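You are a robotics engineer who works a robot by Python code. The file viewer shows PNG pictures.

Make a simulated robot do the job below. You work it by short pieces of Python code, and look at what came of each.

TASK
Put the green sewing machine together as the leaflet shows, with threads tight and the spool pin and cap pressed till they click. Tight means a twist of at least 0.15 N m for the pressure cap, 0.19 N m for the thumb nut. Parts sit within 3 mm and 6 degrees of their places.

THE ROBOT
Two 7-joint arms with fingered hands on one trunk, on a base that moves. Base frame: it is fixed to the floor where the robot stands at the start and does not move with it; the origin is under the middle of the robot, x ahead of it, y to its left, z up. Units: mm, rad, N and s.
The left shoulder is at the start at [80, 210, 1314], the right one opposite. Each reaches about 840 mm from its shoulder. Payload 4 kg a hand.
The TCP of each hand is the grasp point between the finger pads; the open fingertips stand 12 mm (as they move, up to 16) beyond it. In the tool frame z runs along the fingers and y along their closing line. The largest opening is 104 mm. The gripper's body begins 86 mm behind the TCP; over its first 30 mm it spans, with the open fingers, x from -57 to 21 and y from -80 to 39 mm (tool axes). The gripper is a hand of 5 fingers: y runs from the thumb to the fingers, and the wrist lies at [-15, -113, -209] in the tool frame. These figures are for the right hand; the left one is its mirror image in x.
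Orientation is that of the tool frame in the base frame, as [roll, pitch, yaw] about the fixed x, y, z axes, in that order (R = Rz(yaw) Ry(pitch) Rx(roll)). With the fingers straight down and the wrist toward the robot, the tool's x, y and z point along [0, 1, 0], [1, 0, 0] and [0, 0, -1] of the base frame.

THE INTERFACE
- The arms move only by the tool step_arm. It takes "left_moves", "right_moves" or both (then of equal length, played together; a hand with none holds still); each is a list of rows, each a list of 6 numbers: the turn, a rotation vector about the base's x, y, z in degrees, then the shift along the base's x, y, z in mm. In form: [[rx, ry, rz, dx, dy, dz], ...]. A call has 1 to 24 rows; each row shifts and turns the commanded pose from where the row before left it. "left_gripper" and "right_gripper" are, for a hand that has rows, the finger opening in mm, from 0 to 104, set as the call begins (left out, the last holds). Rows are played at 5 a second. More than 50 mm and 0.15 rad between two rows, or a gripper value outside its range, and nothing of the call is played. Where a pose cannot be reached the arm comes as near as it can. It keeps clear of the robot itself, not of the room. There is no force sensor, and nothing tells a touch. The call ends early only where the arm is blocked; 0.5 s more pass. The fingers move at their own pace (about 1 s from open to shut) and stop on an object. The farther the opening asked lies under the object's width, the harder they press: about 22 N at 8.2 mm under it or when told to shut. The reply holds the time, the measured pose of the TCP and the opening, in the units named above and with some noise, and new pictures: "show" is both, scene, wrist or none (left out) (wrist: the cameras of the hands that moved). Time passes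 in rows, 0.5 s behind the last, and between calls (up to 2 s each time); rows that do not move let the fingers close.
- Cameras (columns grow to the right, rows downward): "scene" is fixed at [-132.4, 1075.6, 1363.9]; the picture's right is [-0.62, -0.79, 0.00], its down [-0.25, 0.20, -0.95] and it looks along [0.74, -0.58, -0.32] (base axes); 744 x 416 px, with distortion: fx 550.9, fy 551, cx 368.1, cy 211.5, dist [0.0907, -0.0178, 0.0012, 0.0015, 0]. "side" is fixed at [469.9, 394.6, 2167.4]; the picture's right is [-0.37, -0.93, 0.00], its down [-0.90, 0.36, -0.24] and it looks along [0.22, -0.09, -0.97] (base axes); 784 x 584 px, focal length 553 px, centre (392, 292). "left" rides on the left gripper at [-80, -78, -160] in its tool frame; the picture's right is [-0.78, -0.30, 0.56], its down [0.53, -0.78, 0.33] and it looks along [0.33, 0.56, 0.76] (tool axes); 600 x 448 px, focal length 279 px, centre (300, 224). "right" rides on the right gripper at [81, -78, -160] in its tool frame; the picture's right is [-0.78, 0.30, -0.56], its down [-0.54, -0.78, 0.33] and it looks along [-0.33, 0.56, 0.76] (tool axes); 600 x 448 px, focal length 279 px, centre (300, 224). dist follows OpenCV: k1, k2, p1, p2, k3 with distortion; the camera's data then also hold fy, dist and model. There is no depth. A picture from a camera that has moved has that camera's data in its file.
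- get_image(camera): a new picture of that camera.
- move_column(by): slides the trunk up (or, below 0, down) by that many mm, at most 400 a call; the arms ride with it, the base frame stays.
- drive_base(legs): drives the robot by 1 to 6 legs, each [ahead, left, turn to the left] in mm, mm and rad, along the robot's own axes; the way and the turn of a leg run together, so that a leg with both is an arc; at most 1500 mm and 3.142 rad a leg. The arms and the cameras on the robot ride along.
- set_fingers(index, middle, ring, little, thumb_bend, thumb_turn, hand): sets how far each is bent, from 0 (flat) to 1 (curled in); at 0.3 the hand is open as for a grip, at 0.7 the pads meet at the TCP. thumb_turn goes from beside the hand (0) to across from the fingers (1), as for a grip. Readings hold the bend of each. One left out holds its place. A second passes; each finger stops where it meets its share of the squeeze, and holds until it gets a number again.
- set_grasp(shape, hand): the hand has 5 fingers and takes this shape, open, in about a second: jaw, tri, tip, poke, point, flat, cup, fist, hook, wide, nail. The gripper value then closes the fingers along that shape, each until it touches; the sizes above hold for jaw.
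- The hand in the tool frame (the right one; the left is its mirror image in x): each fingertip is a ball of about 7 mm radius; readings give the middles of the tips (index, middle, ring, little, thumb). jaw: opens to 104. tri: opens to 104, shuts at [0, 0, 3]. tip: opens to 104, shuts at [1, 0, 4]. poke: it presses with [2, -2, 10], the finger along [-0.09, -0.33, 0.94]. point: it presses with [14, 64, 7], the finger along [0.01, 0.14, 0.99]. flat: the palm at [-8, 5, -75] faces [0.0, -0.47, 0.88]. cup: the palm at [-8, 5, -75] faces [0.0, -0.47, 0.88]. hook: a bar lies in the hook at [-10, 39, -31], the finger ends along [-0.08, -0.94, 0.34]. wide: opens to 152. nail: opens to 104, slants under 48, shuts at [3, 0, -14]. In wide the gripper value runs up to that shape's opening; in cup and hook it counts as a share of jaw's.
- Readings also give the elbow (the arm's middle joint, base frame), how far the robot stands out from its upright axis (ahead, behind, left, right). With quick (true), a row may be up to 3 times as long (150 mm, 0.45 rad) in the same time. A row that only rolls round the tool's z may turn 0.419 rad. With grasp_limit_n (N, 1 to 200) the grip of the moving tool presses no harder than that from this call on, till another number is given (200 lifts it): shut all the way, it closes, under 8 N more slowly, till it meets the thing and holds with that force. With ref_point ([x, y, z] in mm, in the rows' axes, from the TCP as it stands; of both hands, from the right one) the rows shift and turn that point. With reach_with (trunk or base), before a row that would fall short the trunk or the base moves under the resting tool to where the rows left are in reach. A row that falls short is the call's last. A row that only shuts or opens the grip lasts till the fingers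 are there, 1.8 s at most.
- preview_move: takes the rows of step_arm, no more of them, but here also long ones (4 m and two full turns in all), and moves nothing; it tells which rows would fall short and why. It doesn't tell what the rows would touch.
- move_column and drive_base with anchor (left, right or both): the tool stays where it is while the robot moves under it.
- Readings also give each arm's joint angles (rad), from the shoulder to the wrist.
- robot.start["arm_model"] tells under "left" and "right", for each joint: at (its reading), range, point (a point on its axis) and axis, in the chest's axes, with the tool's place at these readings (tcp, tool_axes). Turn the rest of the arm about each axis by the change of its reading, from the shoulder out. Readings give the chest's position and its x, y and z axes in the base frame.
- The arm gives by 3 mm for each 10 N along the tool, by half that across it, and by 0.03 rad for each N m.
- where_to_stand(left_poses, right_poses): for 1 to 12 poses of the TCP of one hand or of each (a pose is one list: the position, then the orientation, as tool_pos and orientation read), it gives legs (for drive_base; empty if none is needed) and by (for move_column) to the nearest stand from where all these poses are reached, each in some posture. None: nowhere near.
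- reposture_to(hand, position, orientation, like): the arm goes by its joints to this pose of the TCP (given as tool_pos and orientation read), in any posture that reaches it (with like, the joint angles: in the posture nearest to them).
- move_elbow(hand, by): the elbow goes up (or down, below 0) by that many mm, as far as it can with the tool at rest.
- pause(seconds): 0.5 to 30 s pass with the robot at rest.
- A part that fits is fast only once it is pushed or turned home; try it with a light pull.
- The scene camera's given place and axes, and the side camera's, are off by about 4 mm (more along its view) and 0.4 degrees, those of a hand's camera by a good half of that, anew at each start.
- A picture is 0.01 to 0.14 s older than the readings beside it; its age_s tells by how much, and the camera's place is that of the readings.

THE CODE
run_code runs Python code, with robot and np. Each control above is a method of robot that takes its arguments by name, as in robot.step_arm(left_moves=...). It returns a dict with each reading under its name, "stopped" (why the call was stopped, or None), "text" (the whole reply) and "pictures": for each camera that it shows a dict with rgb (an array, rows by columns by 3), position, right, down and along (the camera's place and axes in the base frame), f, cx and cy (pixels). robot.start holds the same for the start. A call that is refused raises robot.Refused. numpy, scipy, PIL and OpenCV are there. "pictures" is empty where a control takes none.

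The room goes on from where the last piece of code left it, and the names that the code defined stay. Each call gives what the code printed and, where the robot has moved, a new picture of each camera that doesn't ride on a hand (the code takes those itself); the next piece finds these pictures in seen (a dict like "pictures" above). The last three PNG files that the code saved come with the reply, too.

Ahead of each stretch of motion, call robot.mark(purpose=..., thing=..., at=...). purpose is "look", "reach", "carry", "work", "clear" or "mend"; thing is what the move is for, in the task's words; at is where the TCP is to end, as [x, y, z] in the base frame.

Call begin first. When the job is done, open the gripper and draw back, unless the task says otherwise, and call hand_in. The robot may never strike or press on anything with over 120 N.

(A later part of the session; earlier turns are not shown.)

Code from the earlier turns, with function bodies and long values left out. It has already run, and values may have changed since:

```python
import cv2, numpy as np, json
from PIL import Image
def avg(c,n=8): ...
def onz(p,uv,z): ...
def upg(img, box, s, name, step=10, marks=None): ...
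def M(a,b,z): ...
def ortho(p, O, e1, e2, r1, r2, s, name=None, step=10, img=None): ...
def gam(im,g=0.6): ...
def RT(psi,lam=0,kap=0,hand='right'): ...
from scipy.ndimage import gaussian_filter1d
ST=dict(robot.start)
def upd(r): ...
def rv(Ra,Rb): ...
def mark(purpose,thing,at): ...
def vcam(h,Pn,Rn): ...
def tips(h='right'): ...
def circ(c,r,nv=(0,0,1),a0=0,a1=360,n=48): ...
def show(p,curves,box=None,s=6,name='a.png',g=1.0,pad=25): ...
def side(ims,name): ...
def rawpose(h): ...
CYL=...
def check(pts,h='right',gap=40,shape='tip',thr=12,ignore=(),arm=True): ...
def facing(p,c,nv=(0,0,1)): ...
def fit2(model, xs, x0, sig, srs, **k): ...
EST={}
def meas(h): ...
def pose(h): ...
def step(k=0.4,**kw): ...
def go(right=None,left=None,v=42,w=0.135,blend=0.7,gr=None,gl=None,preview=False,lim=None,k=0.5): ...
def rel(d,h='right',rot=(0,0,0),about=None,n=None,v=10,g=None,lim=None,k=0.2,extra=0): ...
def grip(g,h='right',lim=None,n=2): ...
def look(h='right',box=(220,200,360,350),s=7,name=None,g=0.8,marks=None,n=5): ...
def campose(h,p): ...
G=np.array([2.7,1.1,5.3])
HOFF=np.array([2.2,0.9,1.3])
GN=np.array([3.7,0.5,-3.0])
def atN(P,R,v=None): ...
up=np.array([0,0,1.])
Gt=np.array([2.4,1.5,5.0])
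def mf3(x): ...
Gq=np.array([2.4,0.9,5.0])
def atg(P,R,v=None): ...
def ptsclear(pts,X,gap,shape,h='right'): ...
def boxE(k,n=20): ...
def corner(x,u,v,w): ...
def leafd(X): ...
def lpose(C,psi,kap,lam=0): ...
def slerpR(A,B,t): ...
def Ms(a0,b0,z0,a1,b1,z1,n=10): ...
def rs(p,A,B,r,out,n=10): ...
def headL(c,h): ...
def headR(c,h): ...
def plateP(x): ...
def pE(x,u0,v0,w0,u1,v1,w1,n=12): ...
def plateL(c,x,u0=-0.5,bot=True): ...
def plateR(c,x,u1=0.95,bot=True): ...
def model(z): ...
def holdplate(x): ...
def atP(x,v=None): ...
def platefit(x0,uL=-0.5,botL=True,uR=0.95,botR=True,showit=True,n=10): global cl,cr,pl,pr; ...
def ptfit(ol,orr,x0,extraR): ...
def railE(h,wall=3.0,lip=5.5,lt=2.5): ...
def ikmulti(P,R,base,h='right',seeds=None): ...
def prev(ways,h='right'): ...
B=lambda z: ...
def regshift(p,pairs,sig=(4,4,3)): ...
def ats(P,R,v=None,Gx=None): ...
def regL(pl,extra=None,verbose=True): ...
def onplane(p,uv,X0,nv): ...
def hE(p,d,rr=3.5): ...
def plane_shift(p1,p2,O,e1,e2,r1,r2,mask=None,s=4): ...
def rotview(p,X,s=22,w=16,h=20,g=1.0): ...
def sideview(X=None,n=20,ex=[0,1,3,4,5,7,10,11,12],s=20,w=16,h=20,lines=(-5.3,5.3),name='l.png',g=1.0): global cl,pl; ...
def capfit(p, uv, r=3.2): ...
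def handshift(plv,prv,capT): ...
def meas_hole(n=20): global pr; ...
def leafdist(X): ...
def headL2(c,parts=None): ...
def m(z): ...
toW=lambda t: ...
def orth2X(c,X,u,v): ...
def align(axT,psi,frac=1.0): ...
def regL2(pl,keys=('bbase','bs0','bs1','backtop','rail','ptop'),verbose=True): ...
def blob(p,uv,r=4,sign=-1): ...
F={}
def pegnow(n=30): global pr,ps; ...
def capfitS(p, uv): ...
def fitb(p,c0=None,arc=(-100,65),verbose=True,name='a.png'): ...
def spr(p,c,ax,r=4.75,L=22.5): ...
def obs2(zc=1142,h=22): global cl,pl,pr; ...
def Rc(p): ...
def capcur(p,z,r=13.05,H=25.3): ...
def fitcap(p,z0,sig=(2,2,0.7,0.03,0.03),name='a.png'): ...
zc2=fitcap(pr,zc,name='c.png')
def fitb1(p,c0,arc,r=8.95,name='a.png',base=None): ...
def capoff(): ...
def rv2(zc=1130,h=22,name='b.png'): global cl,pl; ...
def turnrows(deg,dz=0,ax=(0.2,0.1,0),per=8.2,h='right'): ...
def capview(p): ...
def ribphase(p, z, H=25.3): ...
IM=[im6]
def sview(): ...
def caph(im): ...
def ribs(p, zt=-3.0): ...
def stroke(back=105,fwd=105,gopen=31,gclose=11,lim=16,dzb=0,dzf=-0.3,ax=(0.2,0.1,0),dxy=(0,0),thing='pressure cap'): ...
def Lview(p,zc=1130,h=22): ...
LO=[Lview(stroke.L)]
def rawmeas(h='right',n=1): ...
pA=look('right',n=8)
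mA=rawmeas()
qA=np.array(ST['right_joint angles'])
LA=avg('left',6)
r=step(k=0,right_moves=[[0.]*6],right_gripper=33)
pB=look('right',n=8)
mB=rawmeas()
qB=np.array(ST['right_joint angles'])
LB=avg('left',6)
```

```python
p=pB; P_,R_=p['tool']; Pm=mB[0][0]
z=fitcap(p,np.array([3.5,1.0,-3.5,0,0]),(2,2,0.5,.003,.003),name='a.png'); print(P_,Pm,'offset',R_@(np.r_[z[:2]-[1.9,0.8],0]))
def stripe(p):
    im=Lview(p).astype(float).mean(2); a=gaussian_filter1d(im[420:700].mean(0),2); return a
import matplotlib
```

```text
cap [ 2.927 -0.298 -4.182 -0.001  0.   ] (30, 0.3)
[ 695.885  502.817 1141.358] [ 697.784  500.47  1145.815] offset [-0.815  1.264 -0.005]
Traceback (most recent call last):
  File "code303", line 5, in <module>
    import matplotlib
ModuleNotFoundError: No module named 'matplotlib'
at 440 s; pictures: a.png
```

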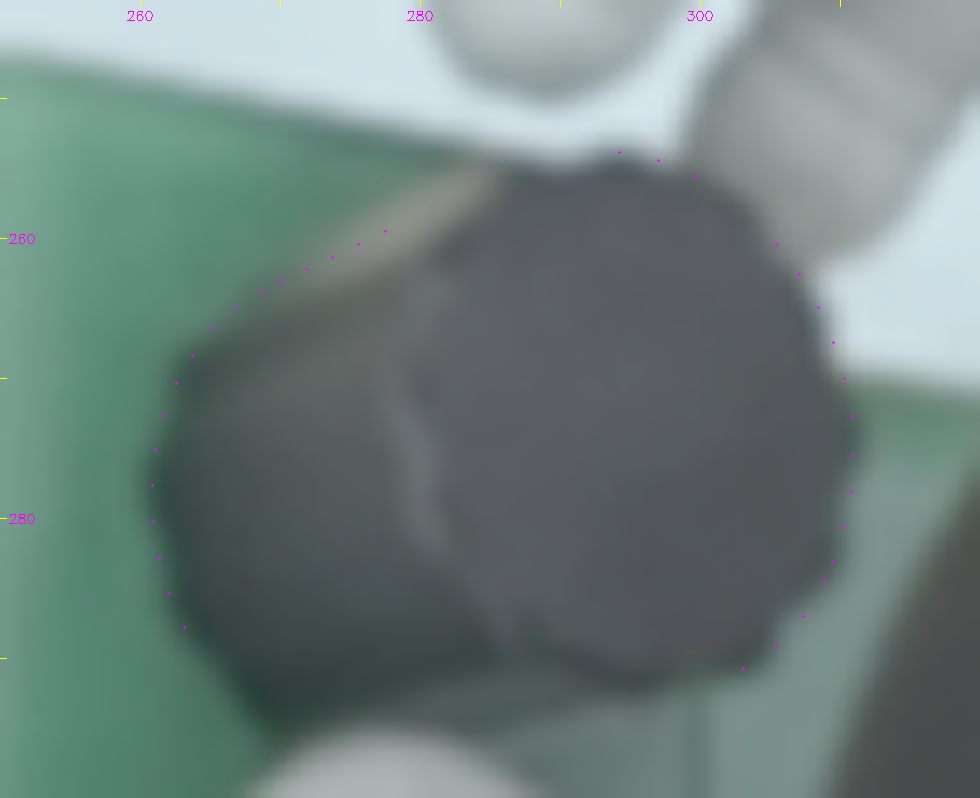

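```python
EST['right']=(meas('right')[0],EST['right'][1])
mark('work','pressure cap',pose('right')[0])
rows=turnrows(40,-0.8,per=8.4)
for rw in rows: rw[3]+=-0.3/len(rows); rw[4]+=0.5/len(rows)
r=step(k=0,right_moves=rows); print('back',step.dev.round(1),step.rdev.round(2))
LS=[avg('left',4)]; PS=[look('right',n=4)]
r=step(k=0,right_moves=[[0.]*6],right_gripper=6,grasp_limit_n=200); print('shut',step.dev.round(1),step.rdev.round(2),r['right_finger_gap'],tips('right')[[0,1,4]].tolist())
LS.append(avg('left',4)); PS.append(look('right',n=4))
for i in range(3):
    r=step(k=0,right_moves=[[0,0,-6.,0,0,0]]*2); Pm,Rm=meas('right')
    print(i,(Rm.T@step.dev).round(1),step.rdev.round(2),r['right_finger_gap'],tips('right')[[0,1,4]].tolist())
    LS.append(avg('left',4)); PS.append(look('right',n=4))
    if np.linalg.norm(step.dev[:2])>3.5: break
side([Lview(l)[60:,60:730][::2,::2] for l in LS],'b.png')
side([ribphase(p,zc2)[::3,::3].repeat(2,0).repeat(2,1) for p in PS],'a.png')
print([ribs(p)[0][:2] for p in PS])
```

```text
back [ 0.2  0.4 -2.1] [-0.07  0.21 -0.07]
shut [-1.3  1.9 -1.5] [ 0.01  0.26 -0.08] 19.5 [[8.9, 16.1, 4.1], [-9.3, 16.4, 4.5], [-1.6, -18.6, 2.7]]
0 [ 1.3 -0.9  2.2] [ 0.04 -0.04  0.12] 18.1 [[10.1, 16.0, 2.6], [-9.3, 16.2, 3.6], [-4.0, -17.8, 1.2]]
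1 [ 0.3 -1.   1.7] [ 0.04 -0.04  0.46] 17.6 [[9.3, 14.6, 3.8], [-9.3, 15.4, 3.3], [-4.0, -17.8, 1.2]]
2 [ 1.9 -0.7  1.6] [0.14 0.21 0.66] 17.5 [[9.9, 13.8, 2.7], [-9.1, 16.3, 4.5], [-4.0, -17.8, 1.2]]
[(np.float64(17.1), np.float64(0.32)), (np.float64(13.3), np.float64(0.33)), (np.float64(1.9), np.float64(0.31)), (np.float64(19.3), np.float64(0.28)), (np.float64(6.9), np.float64(0.33))]
at 446 s; pictures: scene, side, b.png, a.png
```

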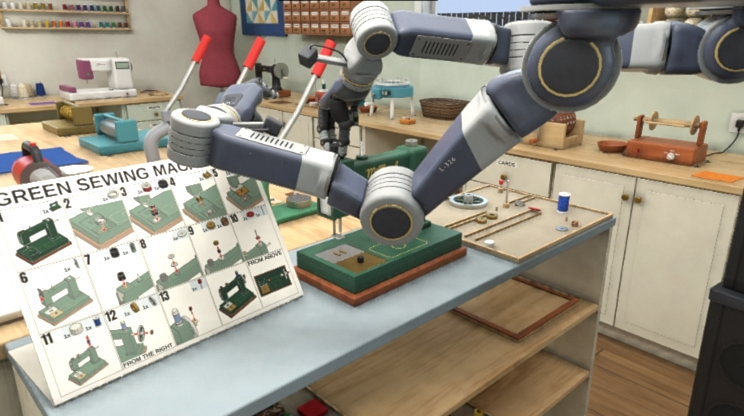

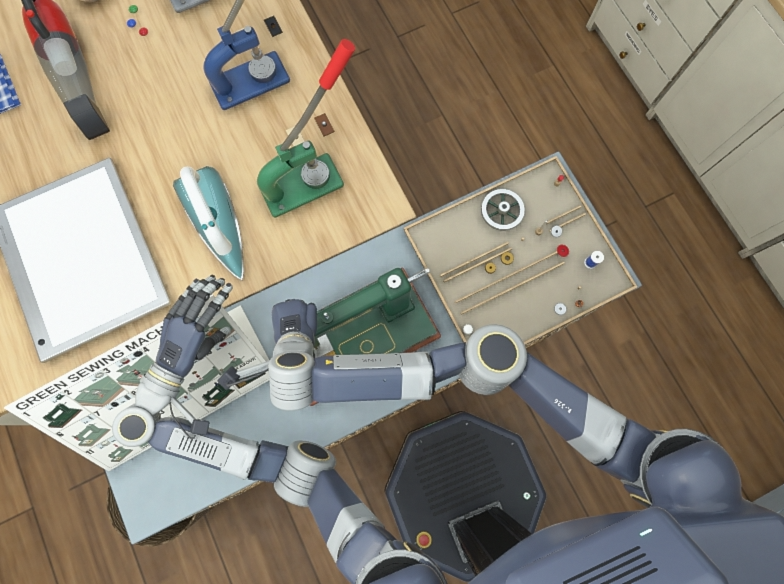

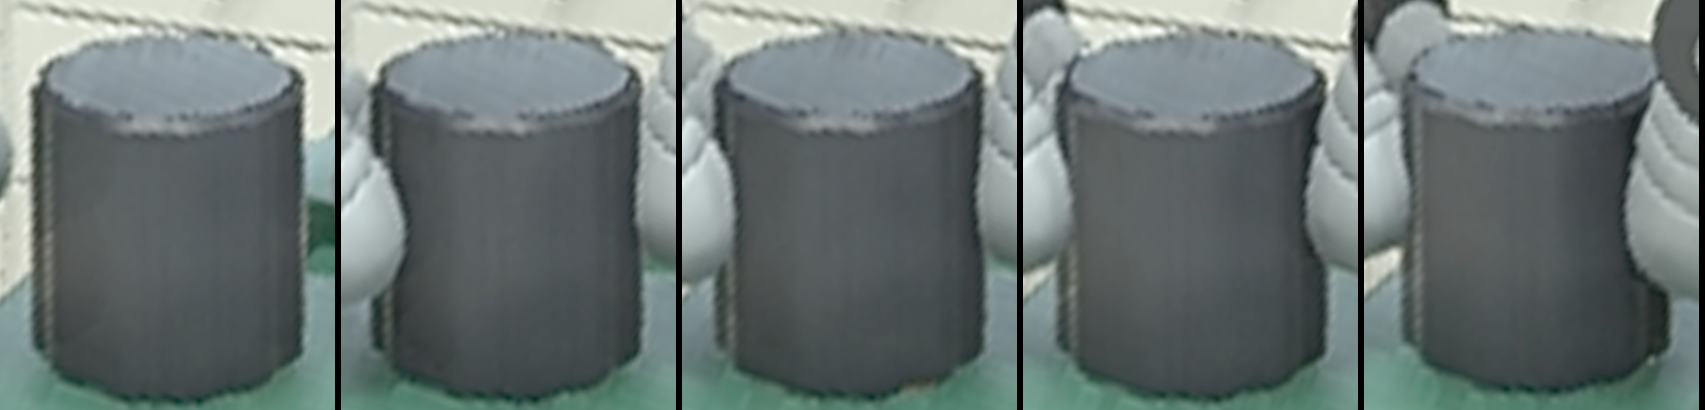

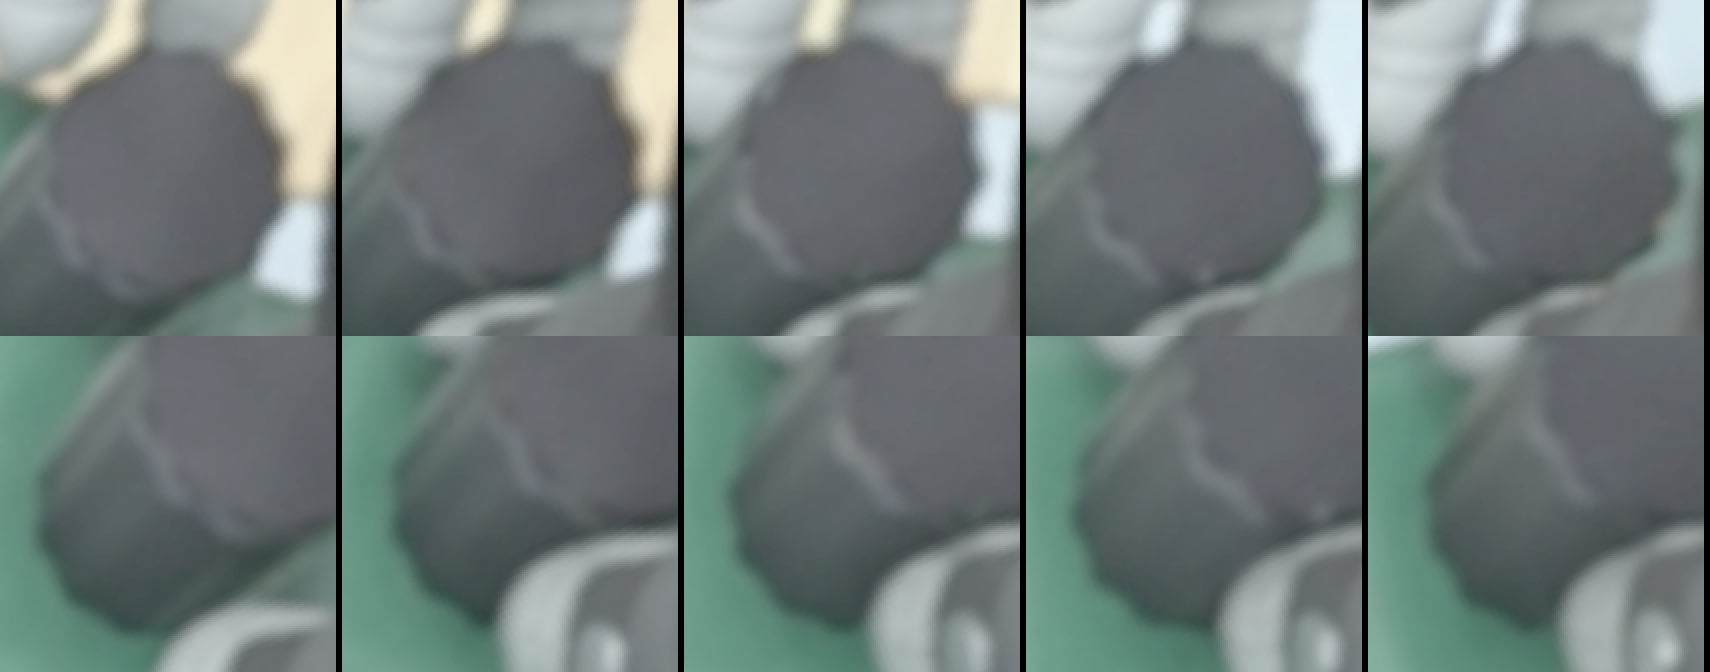

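```python
print(G,Gt,Gq,HOFF,F)
sc=avg('scene',8)
upg(sc['rgb'],(20,200,300,400),5,'a.png',step=0);
```

```text
[2.7 1.1 5.3] [2.4 1.5 5. ] [2.4 0.9 5. ] [2.2 0.9 1.3] {'disc2': (array([572.141, -66.489, 887.5  ]), array([228.343, 173.045])), 'nut': (array([723.194,  47.616, 894.3  ]), array([360.963,  84.287])), 'collar': (array([730.754,   0.238, 893.   ]), array([363.729, 129.226])), 'spool': (array([ 649.248, -182.603,  933.7  ]), array([341.561, 296.448]))}
at 446 s; pictures: a.png
```

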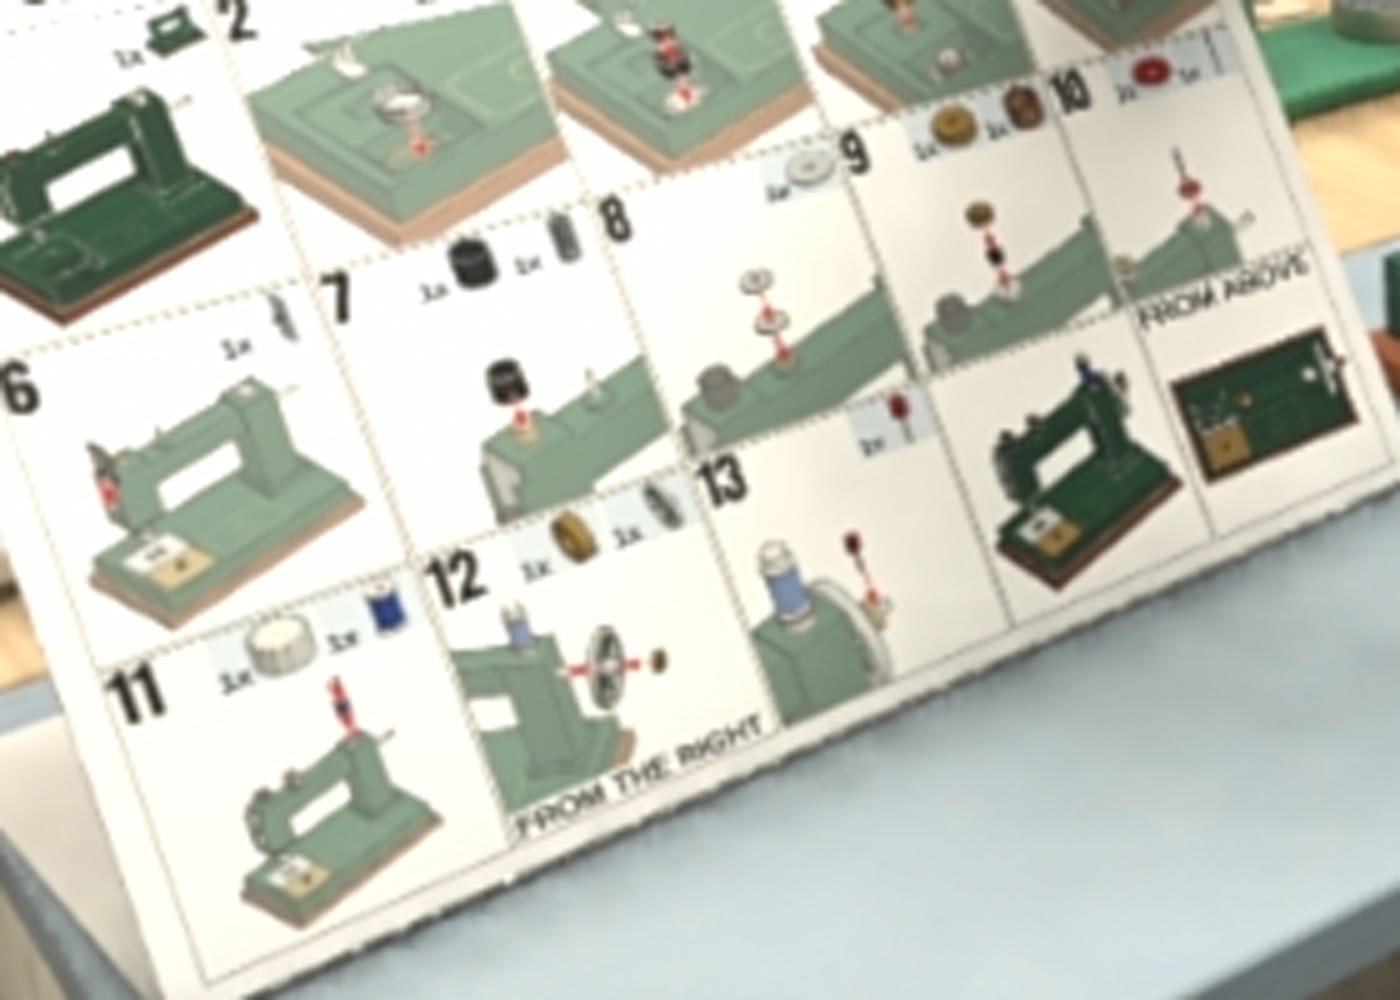

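```python
print(GN)
CYL['pcap']=(*B(0)[:2],13.5,1121,1148); CYL.pop('pspring',None)
D2=F['disc2'][0].copy()
r=step(k=0,right_moves=[[0.]*6],right_gripper=36) if False else None
P0,R0=pose('right')
ways=[(P0+0.01*up,R0,0.012),(P0+42*up,R0,25),(M(150,60,1205),RT(2)),(M(330,10,1170),RT(15)),(np.array([570,-10,1030.]),RT(30)),atN(D2+45*up,RT(35),30)]
pts=go(right=ways,preview=True); check(pts['right'],'right',gap=36,shape='tri',thr=20)
```

```text
[ 3.7  0.5 -3. ]
22 every row is in reach
right 
clear 22 ikerr 0.0 {'index/head': (np.float64(12.0), 0), 'index/pcap': (np.float64(6.0), 0), 'index/bush': (np.float64(10.4), 0), 'thumb/head': (np.float64(10.7), 0), 'thumb/pcap': (np.float64(2.1), 0), 'thumb/bush': (np.float64(6.8), 0), 'others/head': (np.float64(11.4), 0), 'others/pcap': (np.float64(8.4), 0), 'others/bush': (np.float64(12.7), 0)} [ 1.75  0.97 -1.81  1.77  1.3  -0.93 -0.62]
at 446 s; pictures: scene, side
```

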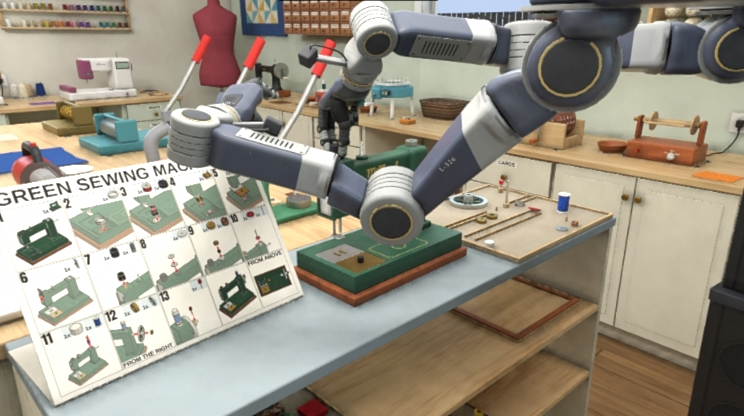

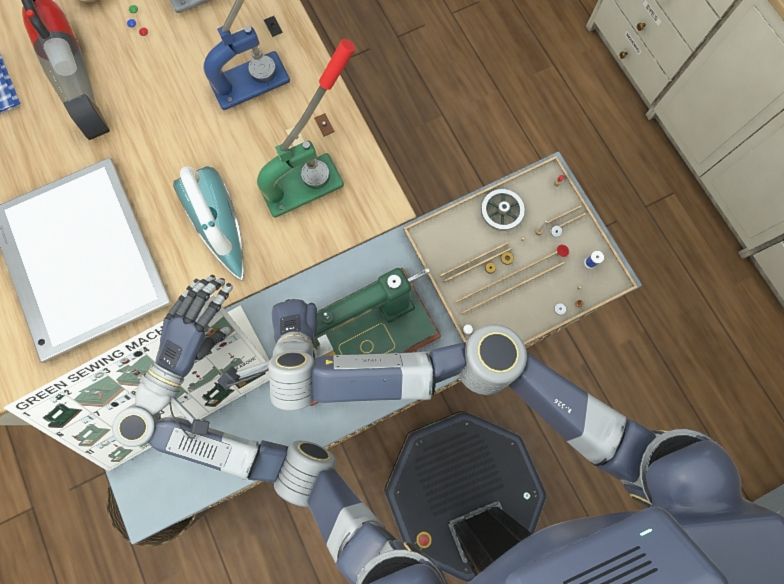

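```python
mark('clear','pressure cap',P0)
r=step(k=0,right_moves=[[0.]*6],right_gripper=37)
EST['right']=(meas('right')[0],EST['right'][1]); P0,R0=pose('right')
ways=[(P0+42*up,R0,25)]+ways[2:]
mark('reach','tension disc',ways[-1][0])
go(right=ways)
upd(robot.set_grasp(shape='nail',hand='right'))
pd1=look('right',box=(200,200,380,360),s=6,name='a.png',n=8)
Image.fromarray(pd1['rgb']).save('b.png')
pl=avg('left',6); Image.fromarray(pl['rgb']).save('c.png'); print(tips('right'),meas('right')[0]-pose('right')[0])
```

```text
right n 21 at [572.4 -68.5 929.4] err [-1.4  1.3 -0.1] [ 0.    0.35 -0.26] gap 39.1 q [ 1.74  1.02 -1.84  1.78  1.32 -0.9  -0.59] elb [ 192. -210. 1164.]
[[  0.9  56.7   3.6]
 [ -9.6  -3.3 -45. ]
 [-24.3  -6.9 -55.3]
 [-35.5  -9.1 -61.1]
 [  0.1 -59.2   2.2]] [ 0.026  0.831 -0.003]
at 453 s; pictures: scene, side, a.png, b.png, c.png
```

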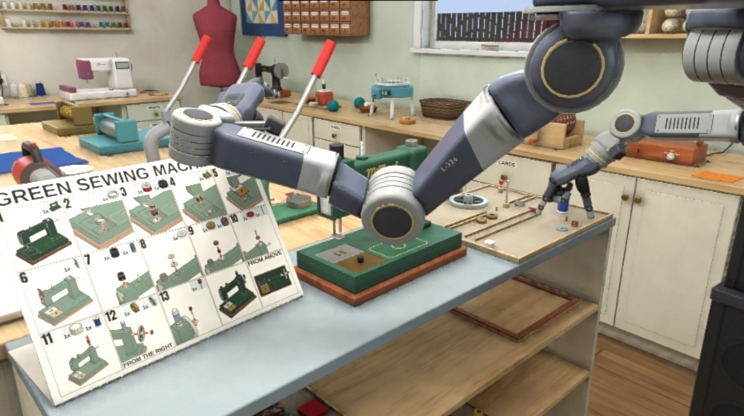

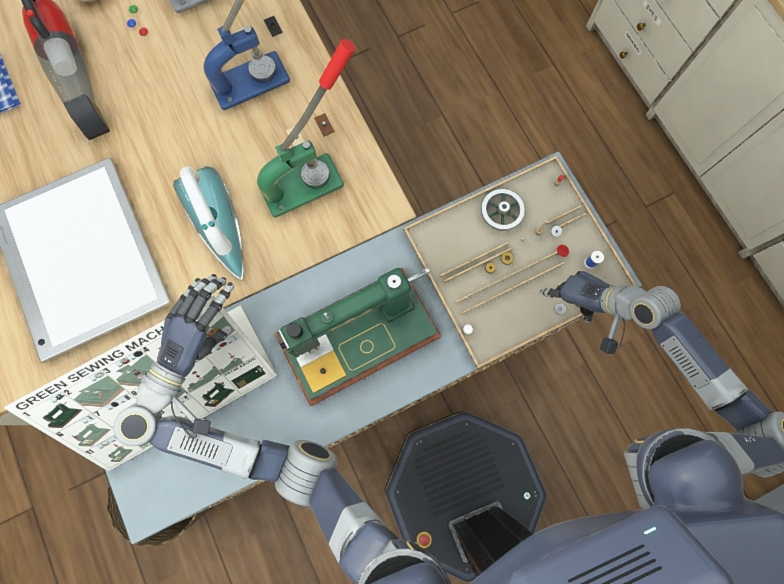

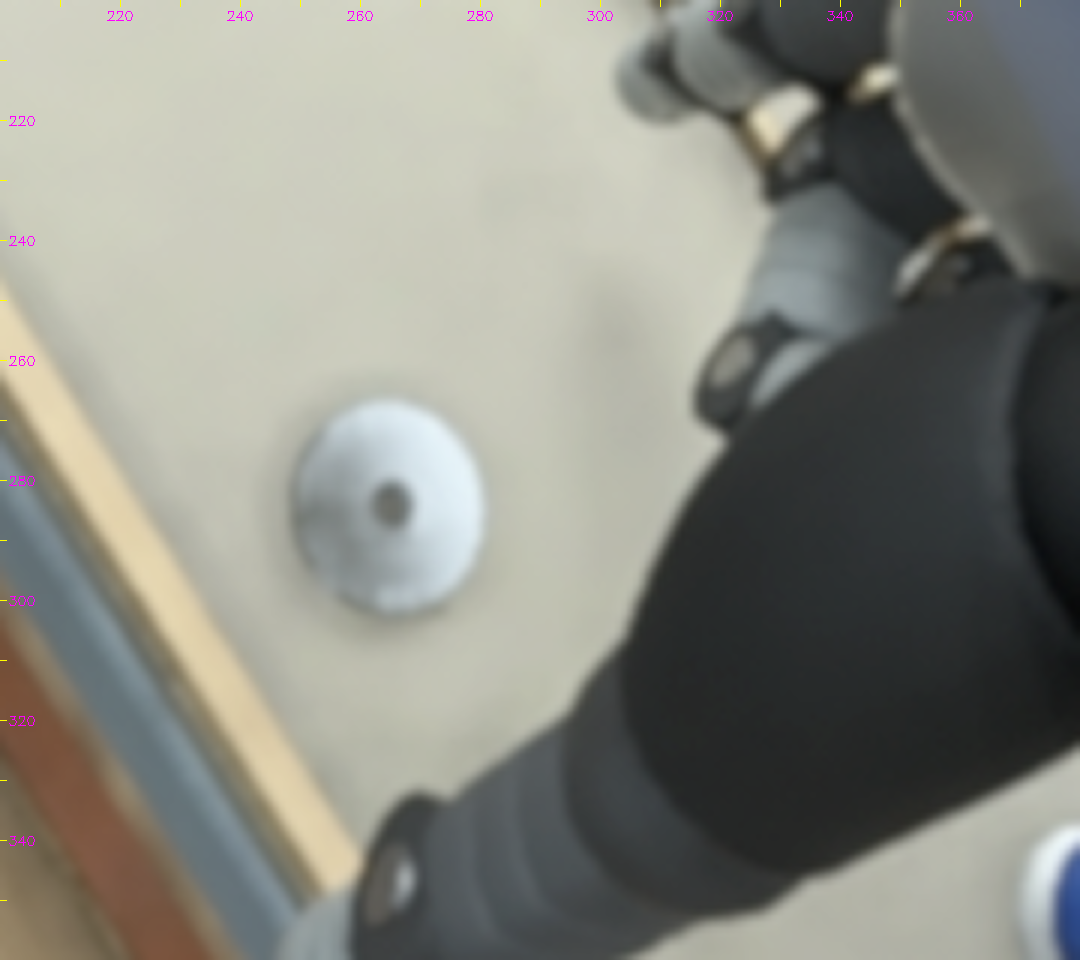

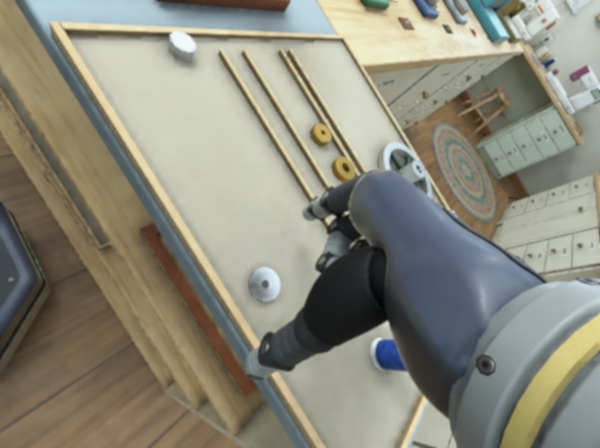

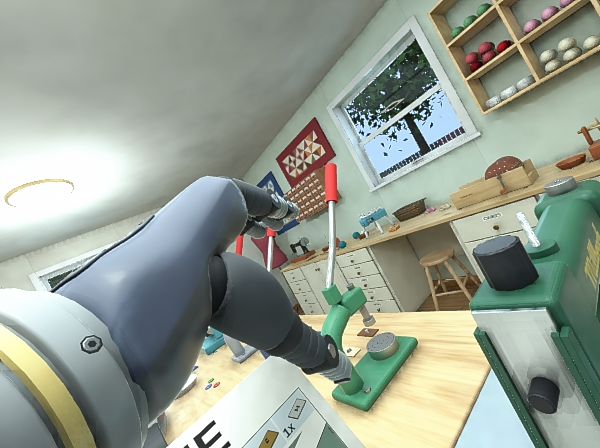

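```python
c0=onz(pd1,(265.4,284.0),887.2); print(c0)
def disccur(p,c,r,t,nv=(0,0,1),rh=3.2,arc=None):
    nv=np.array(nv,float); nv/=np.linalg.norm(nv); f=facing(p,c,nv)
    return [circ(c,r,nv,f+95,f+265,24),circ(c-t*nv,r,nv,f-85,f+85,24),circ(c,rh,nv,n=16)]
x=fit2(lambda x:[(pd1,e) for e in disccur(pd1,np.r_[x[:2],885+x[3]],x[2],x[3],rh=x[4])],[*c0[:2],14,2,3.2],[*c0[:2],14,2,3.2],[2,2,1,1,.5],(2,1.5,1.2)); print(x,fit2.info)
show(pd1,disccur(pd1,np.r_[x[:2],885+x[3]],x[2],x[3],rh=x[4]),s=18,name='a.png',pad=6)
```

```text
[572.476 -67.478 887.2  ]
[571.928 -67.466  13.816   3.23    2.922] (62, 0.11)
at 453 s; pictures: a.png
```

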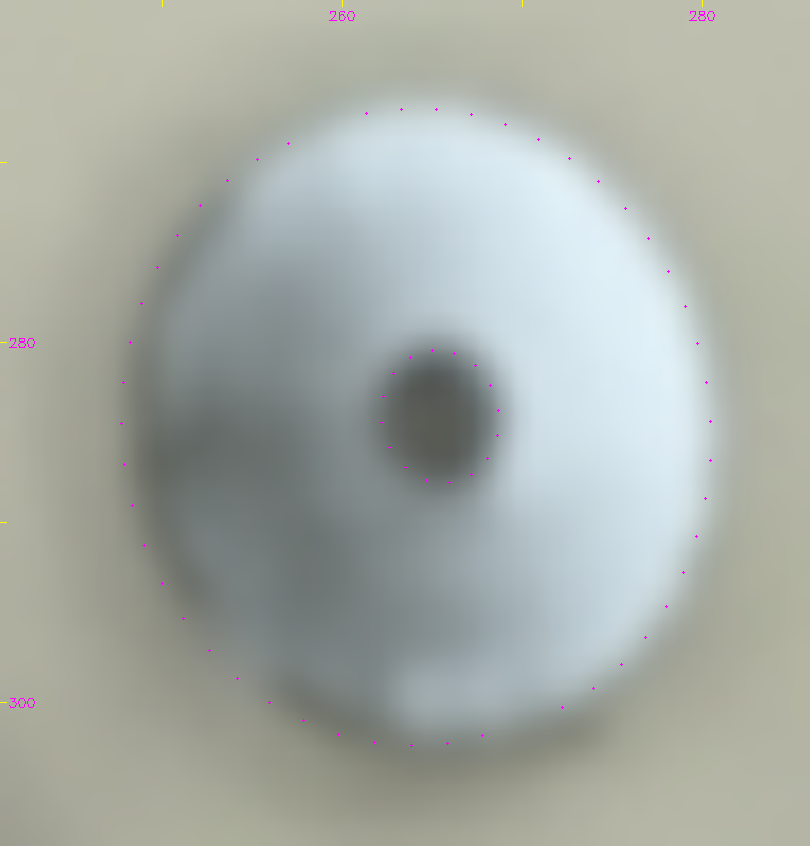

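```python
D2=np.array([571.9,-67.5,885.]); Rd=RT(35)
t=atN(D2+5*up,Rd)
mark('reach','tension disc',t[0])
go(right=[(t[0]+16*up,Rd,9),(t[0],Rd,10)],gr=38,lim=200)
pd2=look('right',box=(240,210,370,340),s=7,name='a.png',n=6,marks=np.vstack([circ(D2+3*up,13.9)[0],circ(D2+3*up,3)[0]]))
print(tips('right')[[0,4]])
```

```text
right n 6 at [573.5 -70.3 888. ] err [-0.1  0.6  1. ] [ 0.2  -0.3  -0.11] gap 38.4 q [ 1.75  0.94 -1.9   1.68  1.3  -0.82 -0.69] elb [ 190. -195. 1144.]
[[  1.4  25.  -14.6]
 [  0.9 -26.7 -15.2]]
at 455 s; pictures: scene, side, a.png
```

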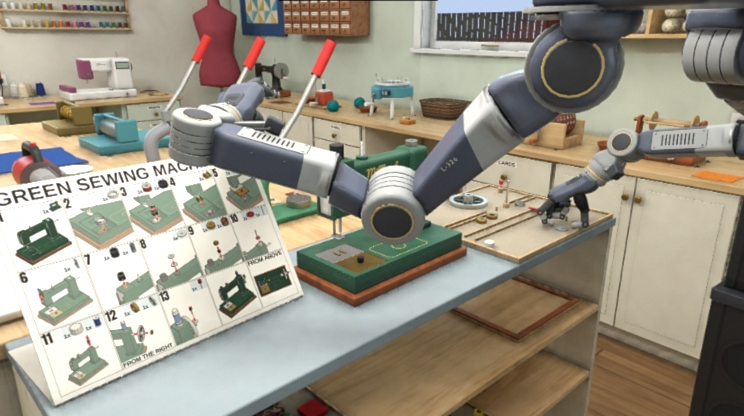

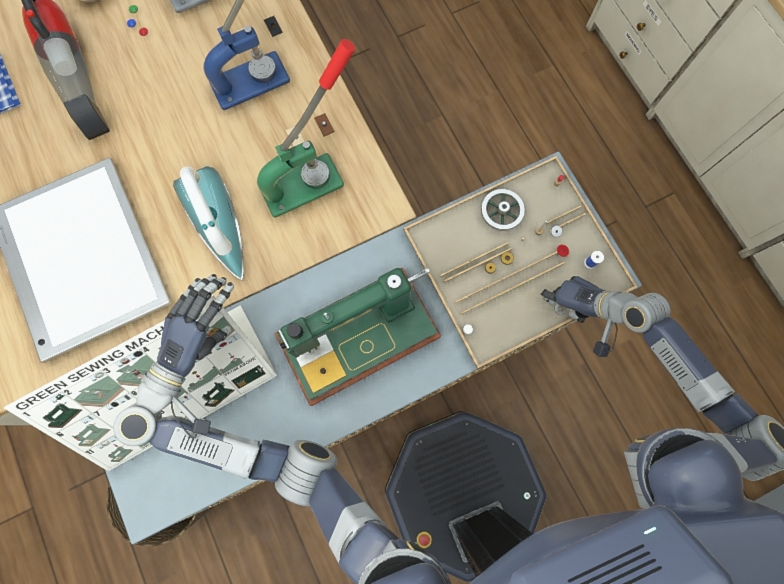

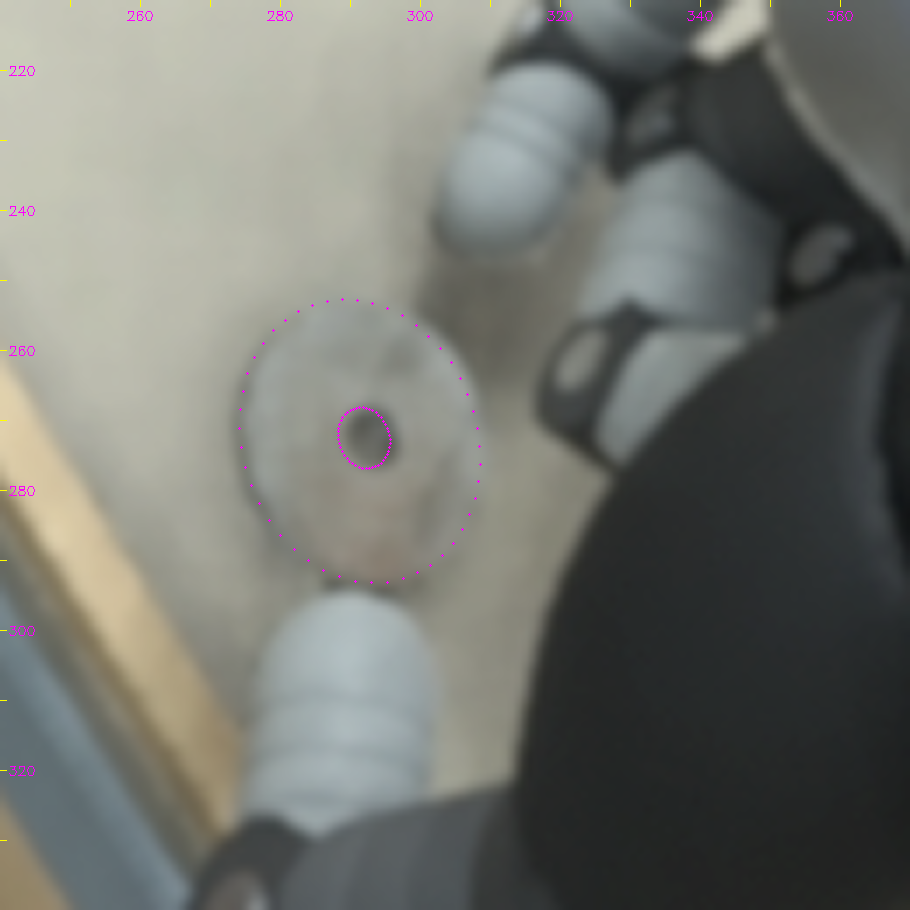

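```python
P_,R_=pd2['tool']; c=onz(pd2,(292.8,272.4),888); cT=R_.T@(c-P_); print(cT)
rel(R_@np.array([cT[0]-3.6,cT[1]-0.3,7.5]),n=2,k=0)
```

```text
[ 2.899  0.745 -0.481]
est [574.4 -70.8 880. ] dev [0.2 0.8 3.7] [ 0.03  0.01 -0.19] gap 38.2
at 456 s; pictures: scene, side
```

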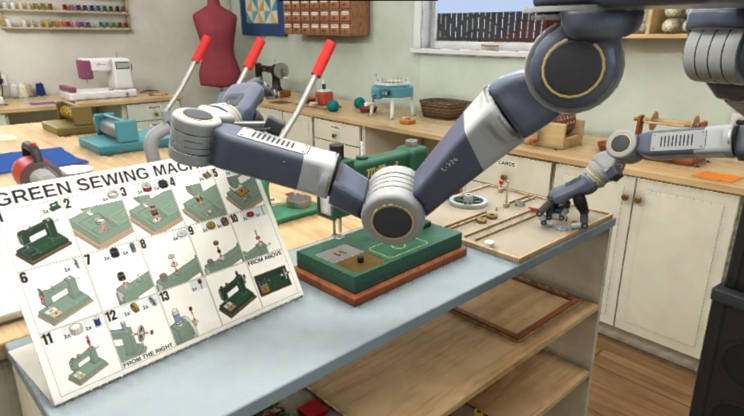

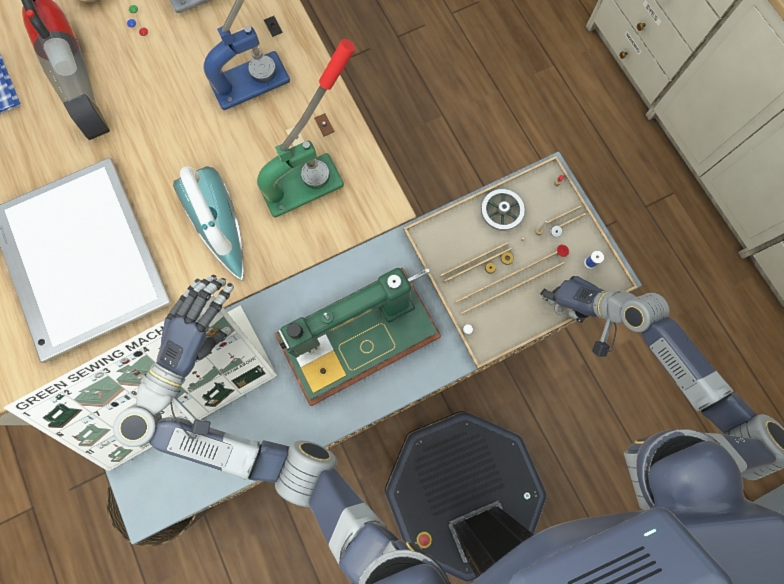

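```python
grip(0,lim=5,n=2)
pd3=look('right',box=(240,210,370,340),s=7,name='a.png',n=6)
```

```text
gap 0.0 tips [4.5, 0.3, -14.6] [4.1, -12.9, -17.5] dev [ 1.1 -0.3  1.3]
at 459 s; pictures: scene, side, a.png
```

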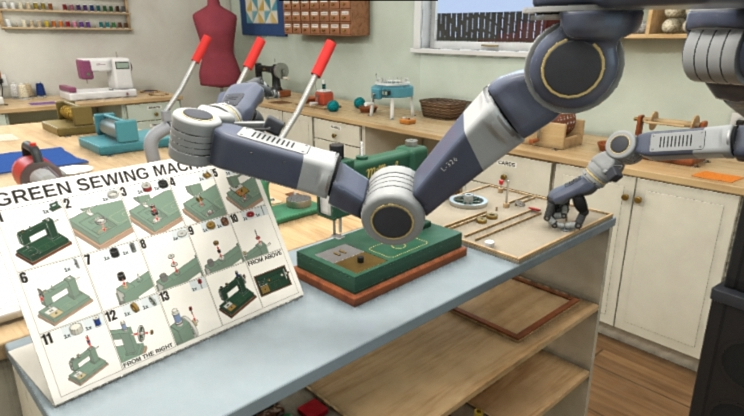

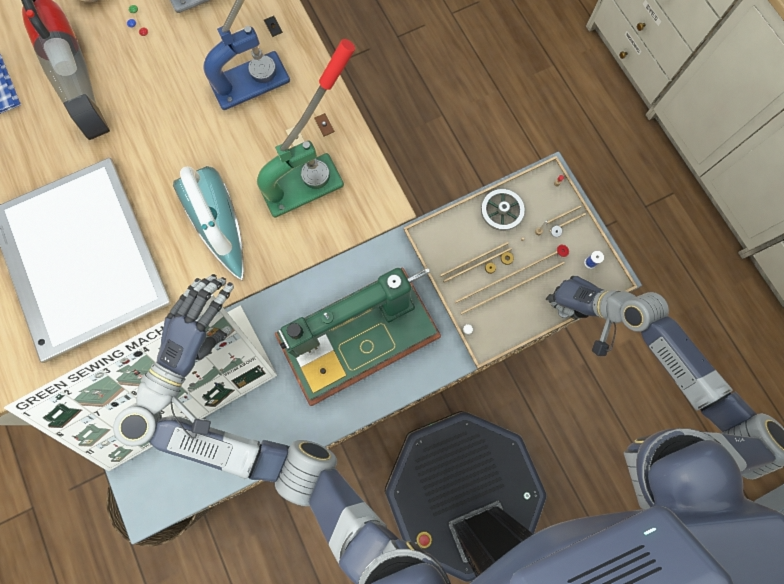

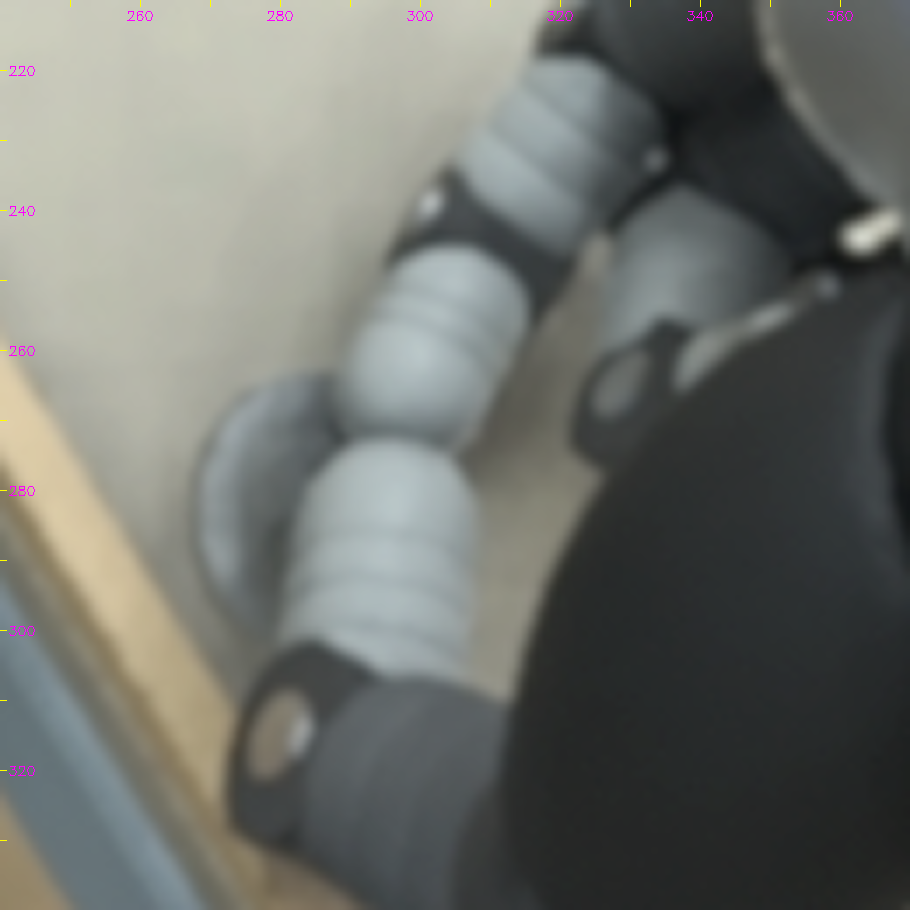

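```python
P_,R_=pd2['tool']
for uv in [(240,262),(255,285),(272,311)]:
    X=onz(pd2,uv,885); print('rim foot',X.round(1),(R_.T@(X-P_)).round(1))
Pm,Rm=meas('right'); print(Pm,np.degrees(rv(RT(35),Rm)), pose('right')[0])
def flat(p,c,P=None,R=None,z=887,s=16,w=28):
    q=dict(p)
    if P is not None: q.update(vcam('right',P,R))
    return gam(ortho(q,np.r_[c[:2],z],np.array([0,-1.,0]),np.array([1.,0,0]),(-w,w),(-w,w),s),0.8)
side([flat(pd2,D2,s=13),flat(pd3,D2,Pm,Rm,s=13)],'a.png')
sc=avg('scene',10); upg(sc['rgb'],(530,185,620,245),14,'b.png',step=0);
print(ST['right_bend'])
```

```text
rim foot [542.7 -45.  885. ] [ 38.6 -10.7   2.5]
rim foot [544.6 -62.2 885. ] [ 23.4 -18.9   2.5]
rim foot [546.9 -81.7 885. ] [  6.1 -28.3   2.4]
[575.424 -71.134 881.353] [ 0.004 -0.149 -0.147] [574.355 -70.845 880.018]
[0.78, 0.99, 1.0, 1.0, 0.5, 1.0]
at 459 s; pictures: a.png, b.png
```

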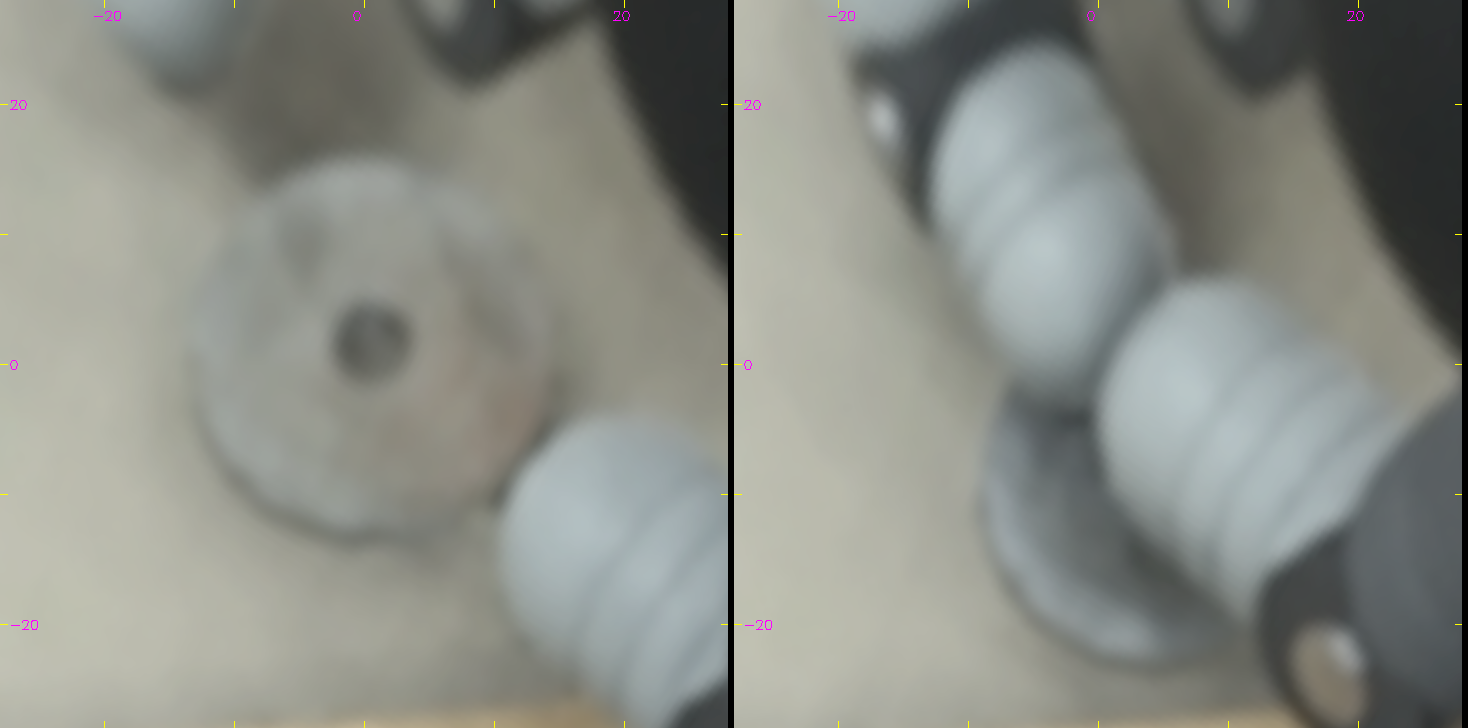

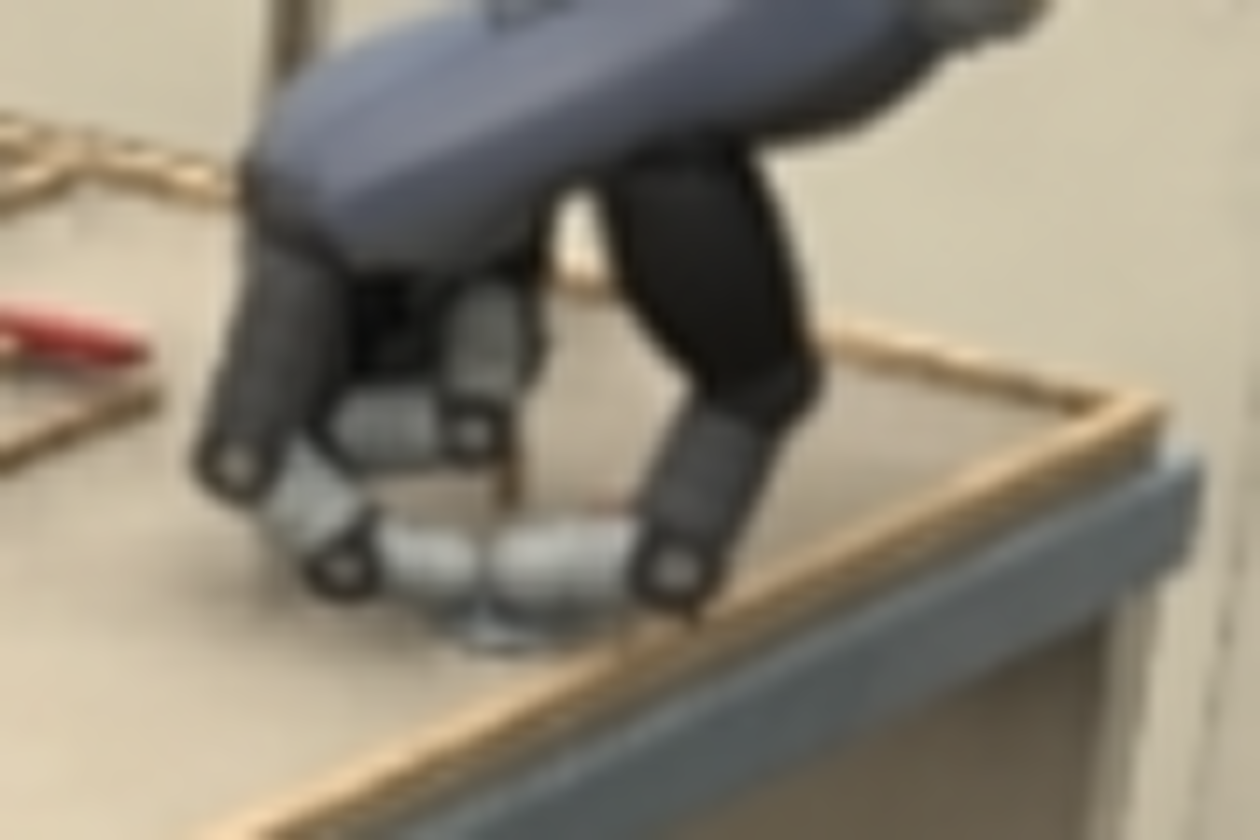

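```python
P0,R0=pose('right'); d=np.array([np.cos(np.radians(42)),np.sin(np.radians(42)),0])
mark('mend','tension disc',P0+14*d+1.0*up)
rel(14*d+1.0*up,n=4,k=0)
pd4=look('right',box=(240,210,370,340),s=7,name='a.png',n=6); print(tips('right')[[0,4]])
```

```text
est [584.8 -61.5 881. ] dev [ 1.7 -0.6  0.3] [-0.01 -0.   -0.08] gap 0.0
[[  4.5   1.3 -14.5]
 [  3.5 -10.9 -17.5]]
at 460 s; pictures: scene, side, a.png
```

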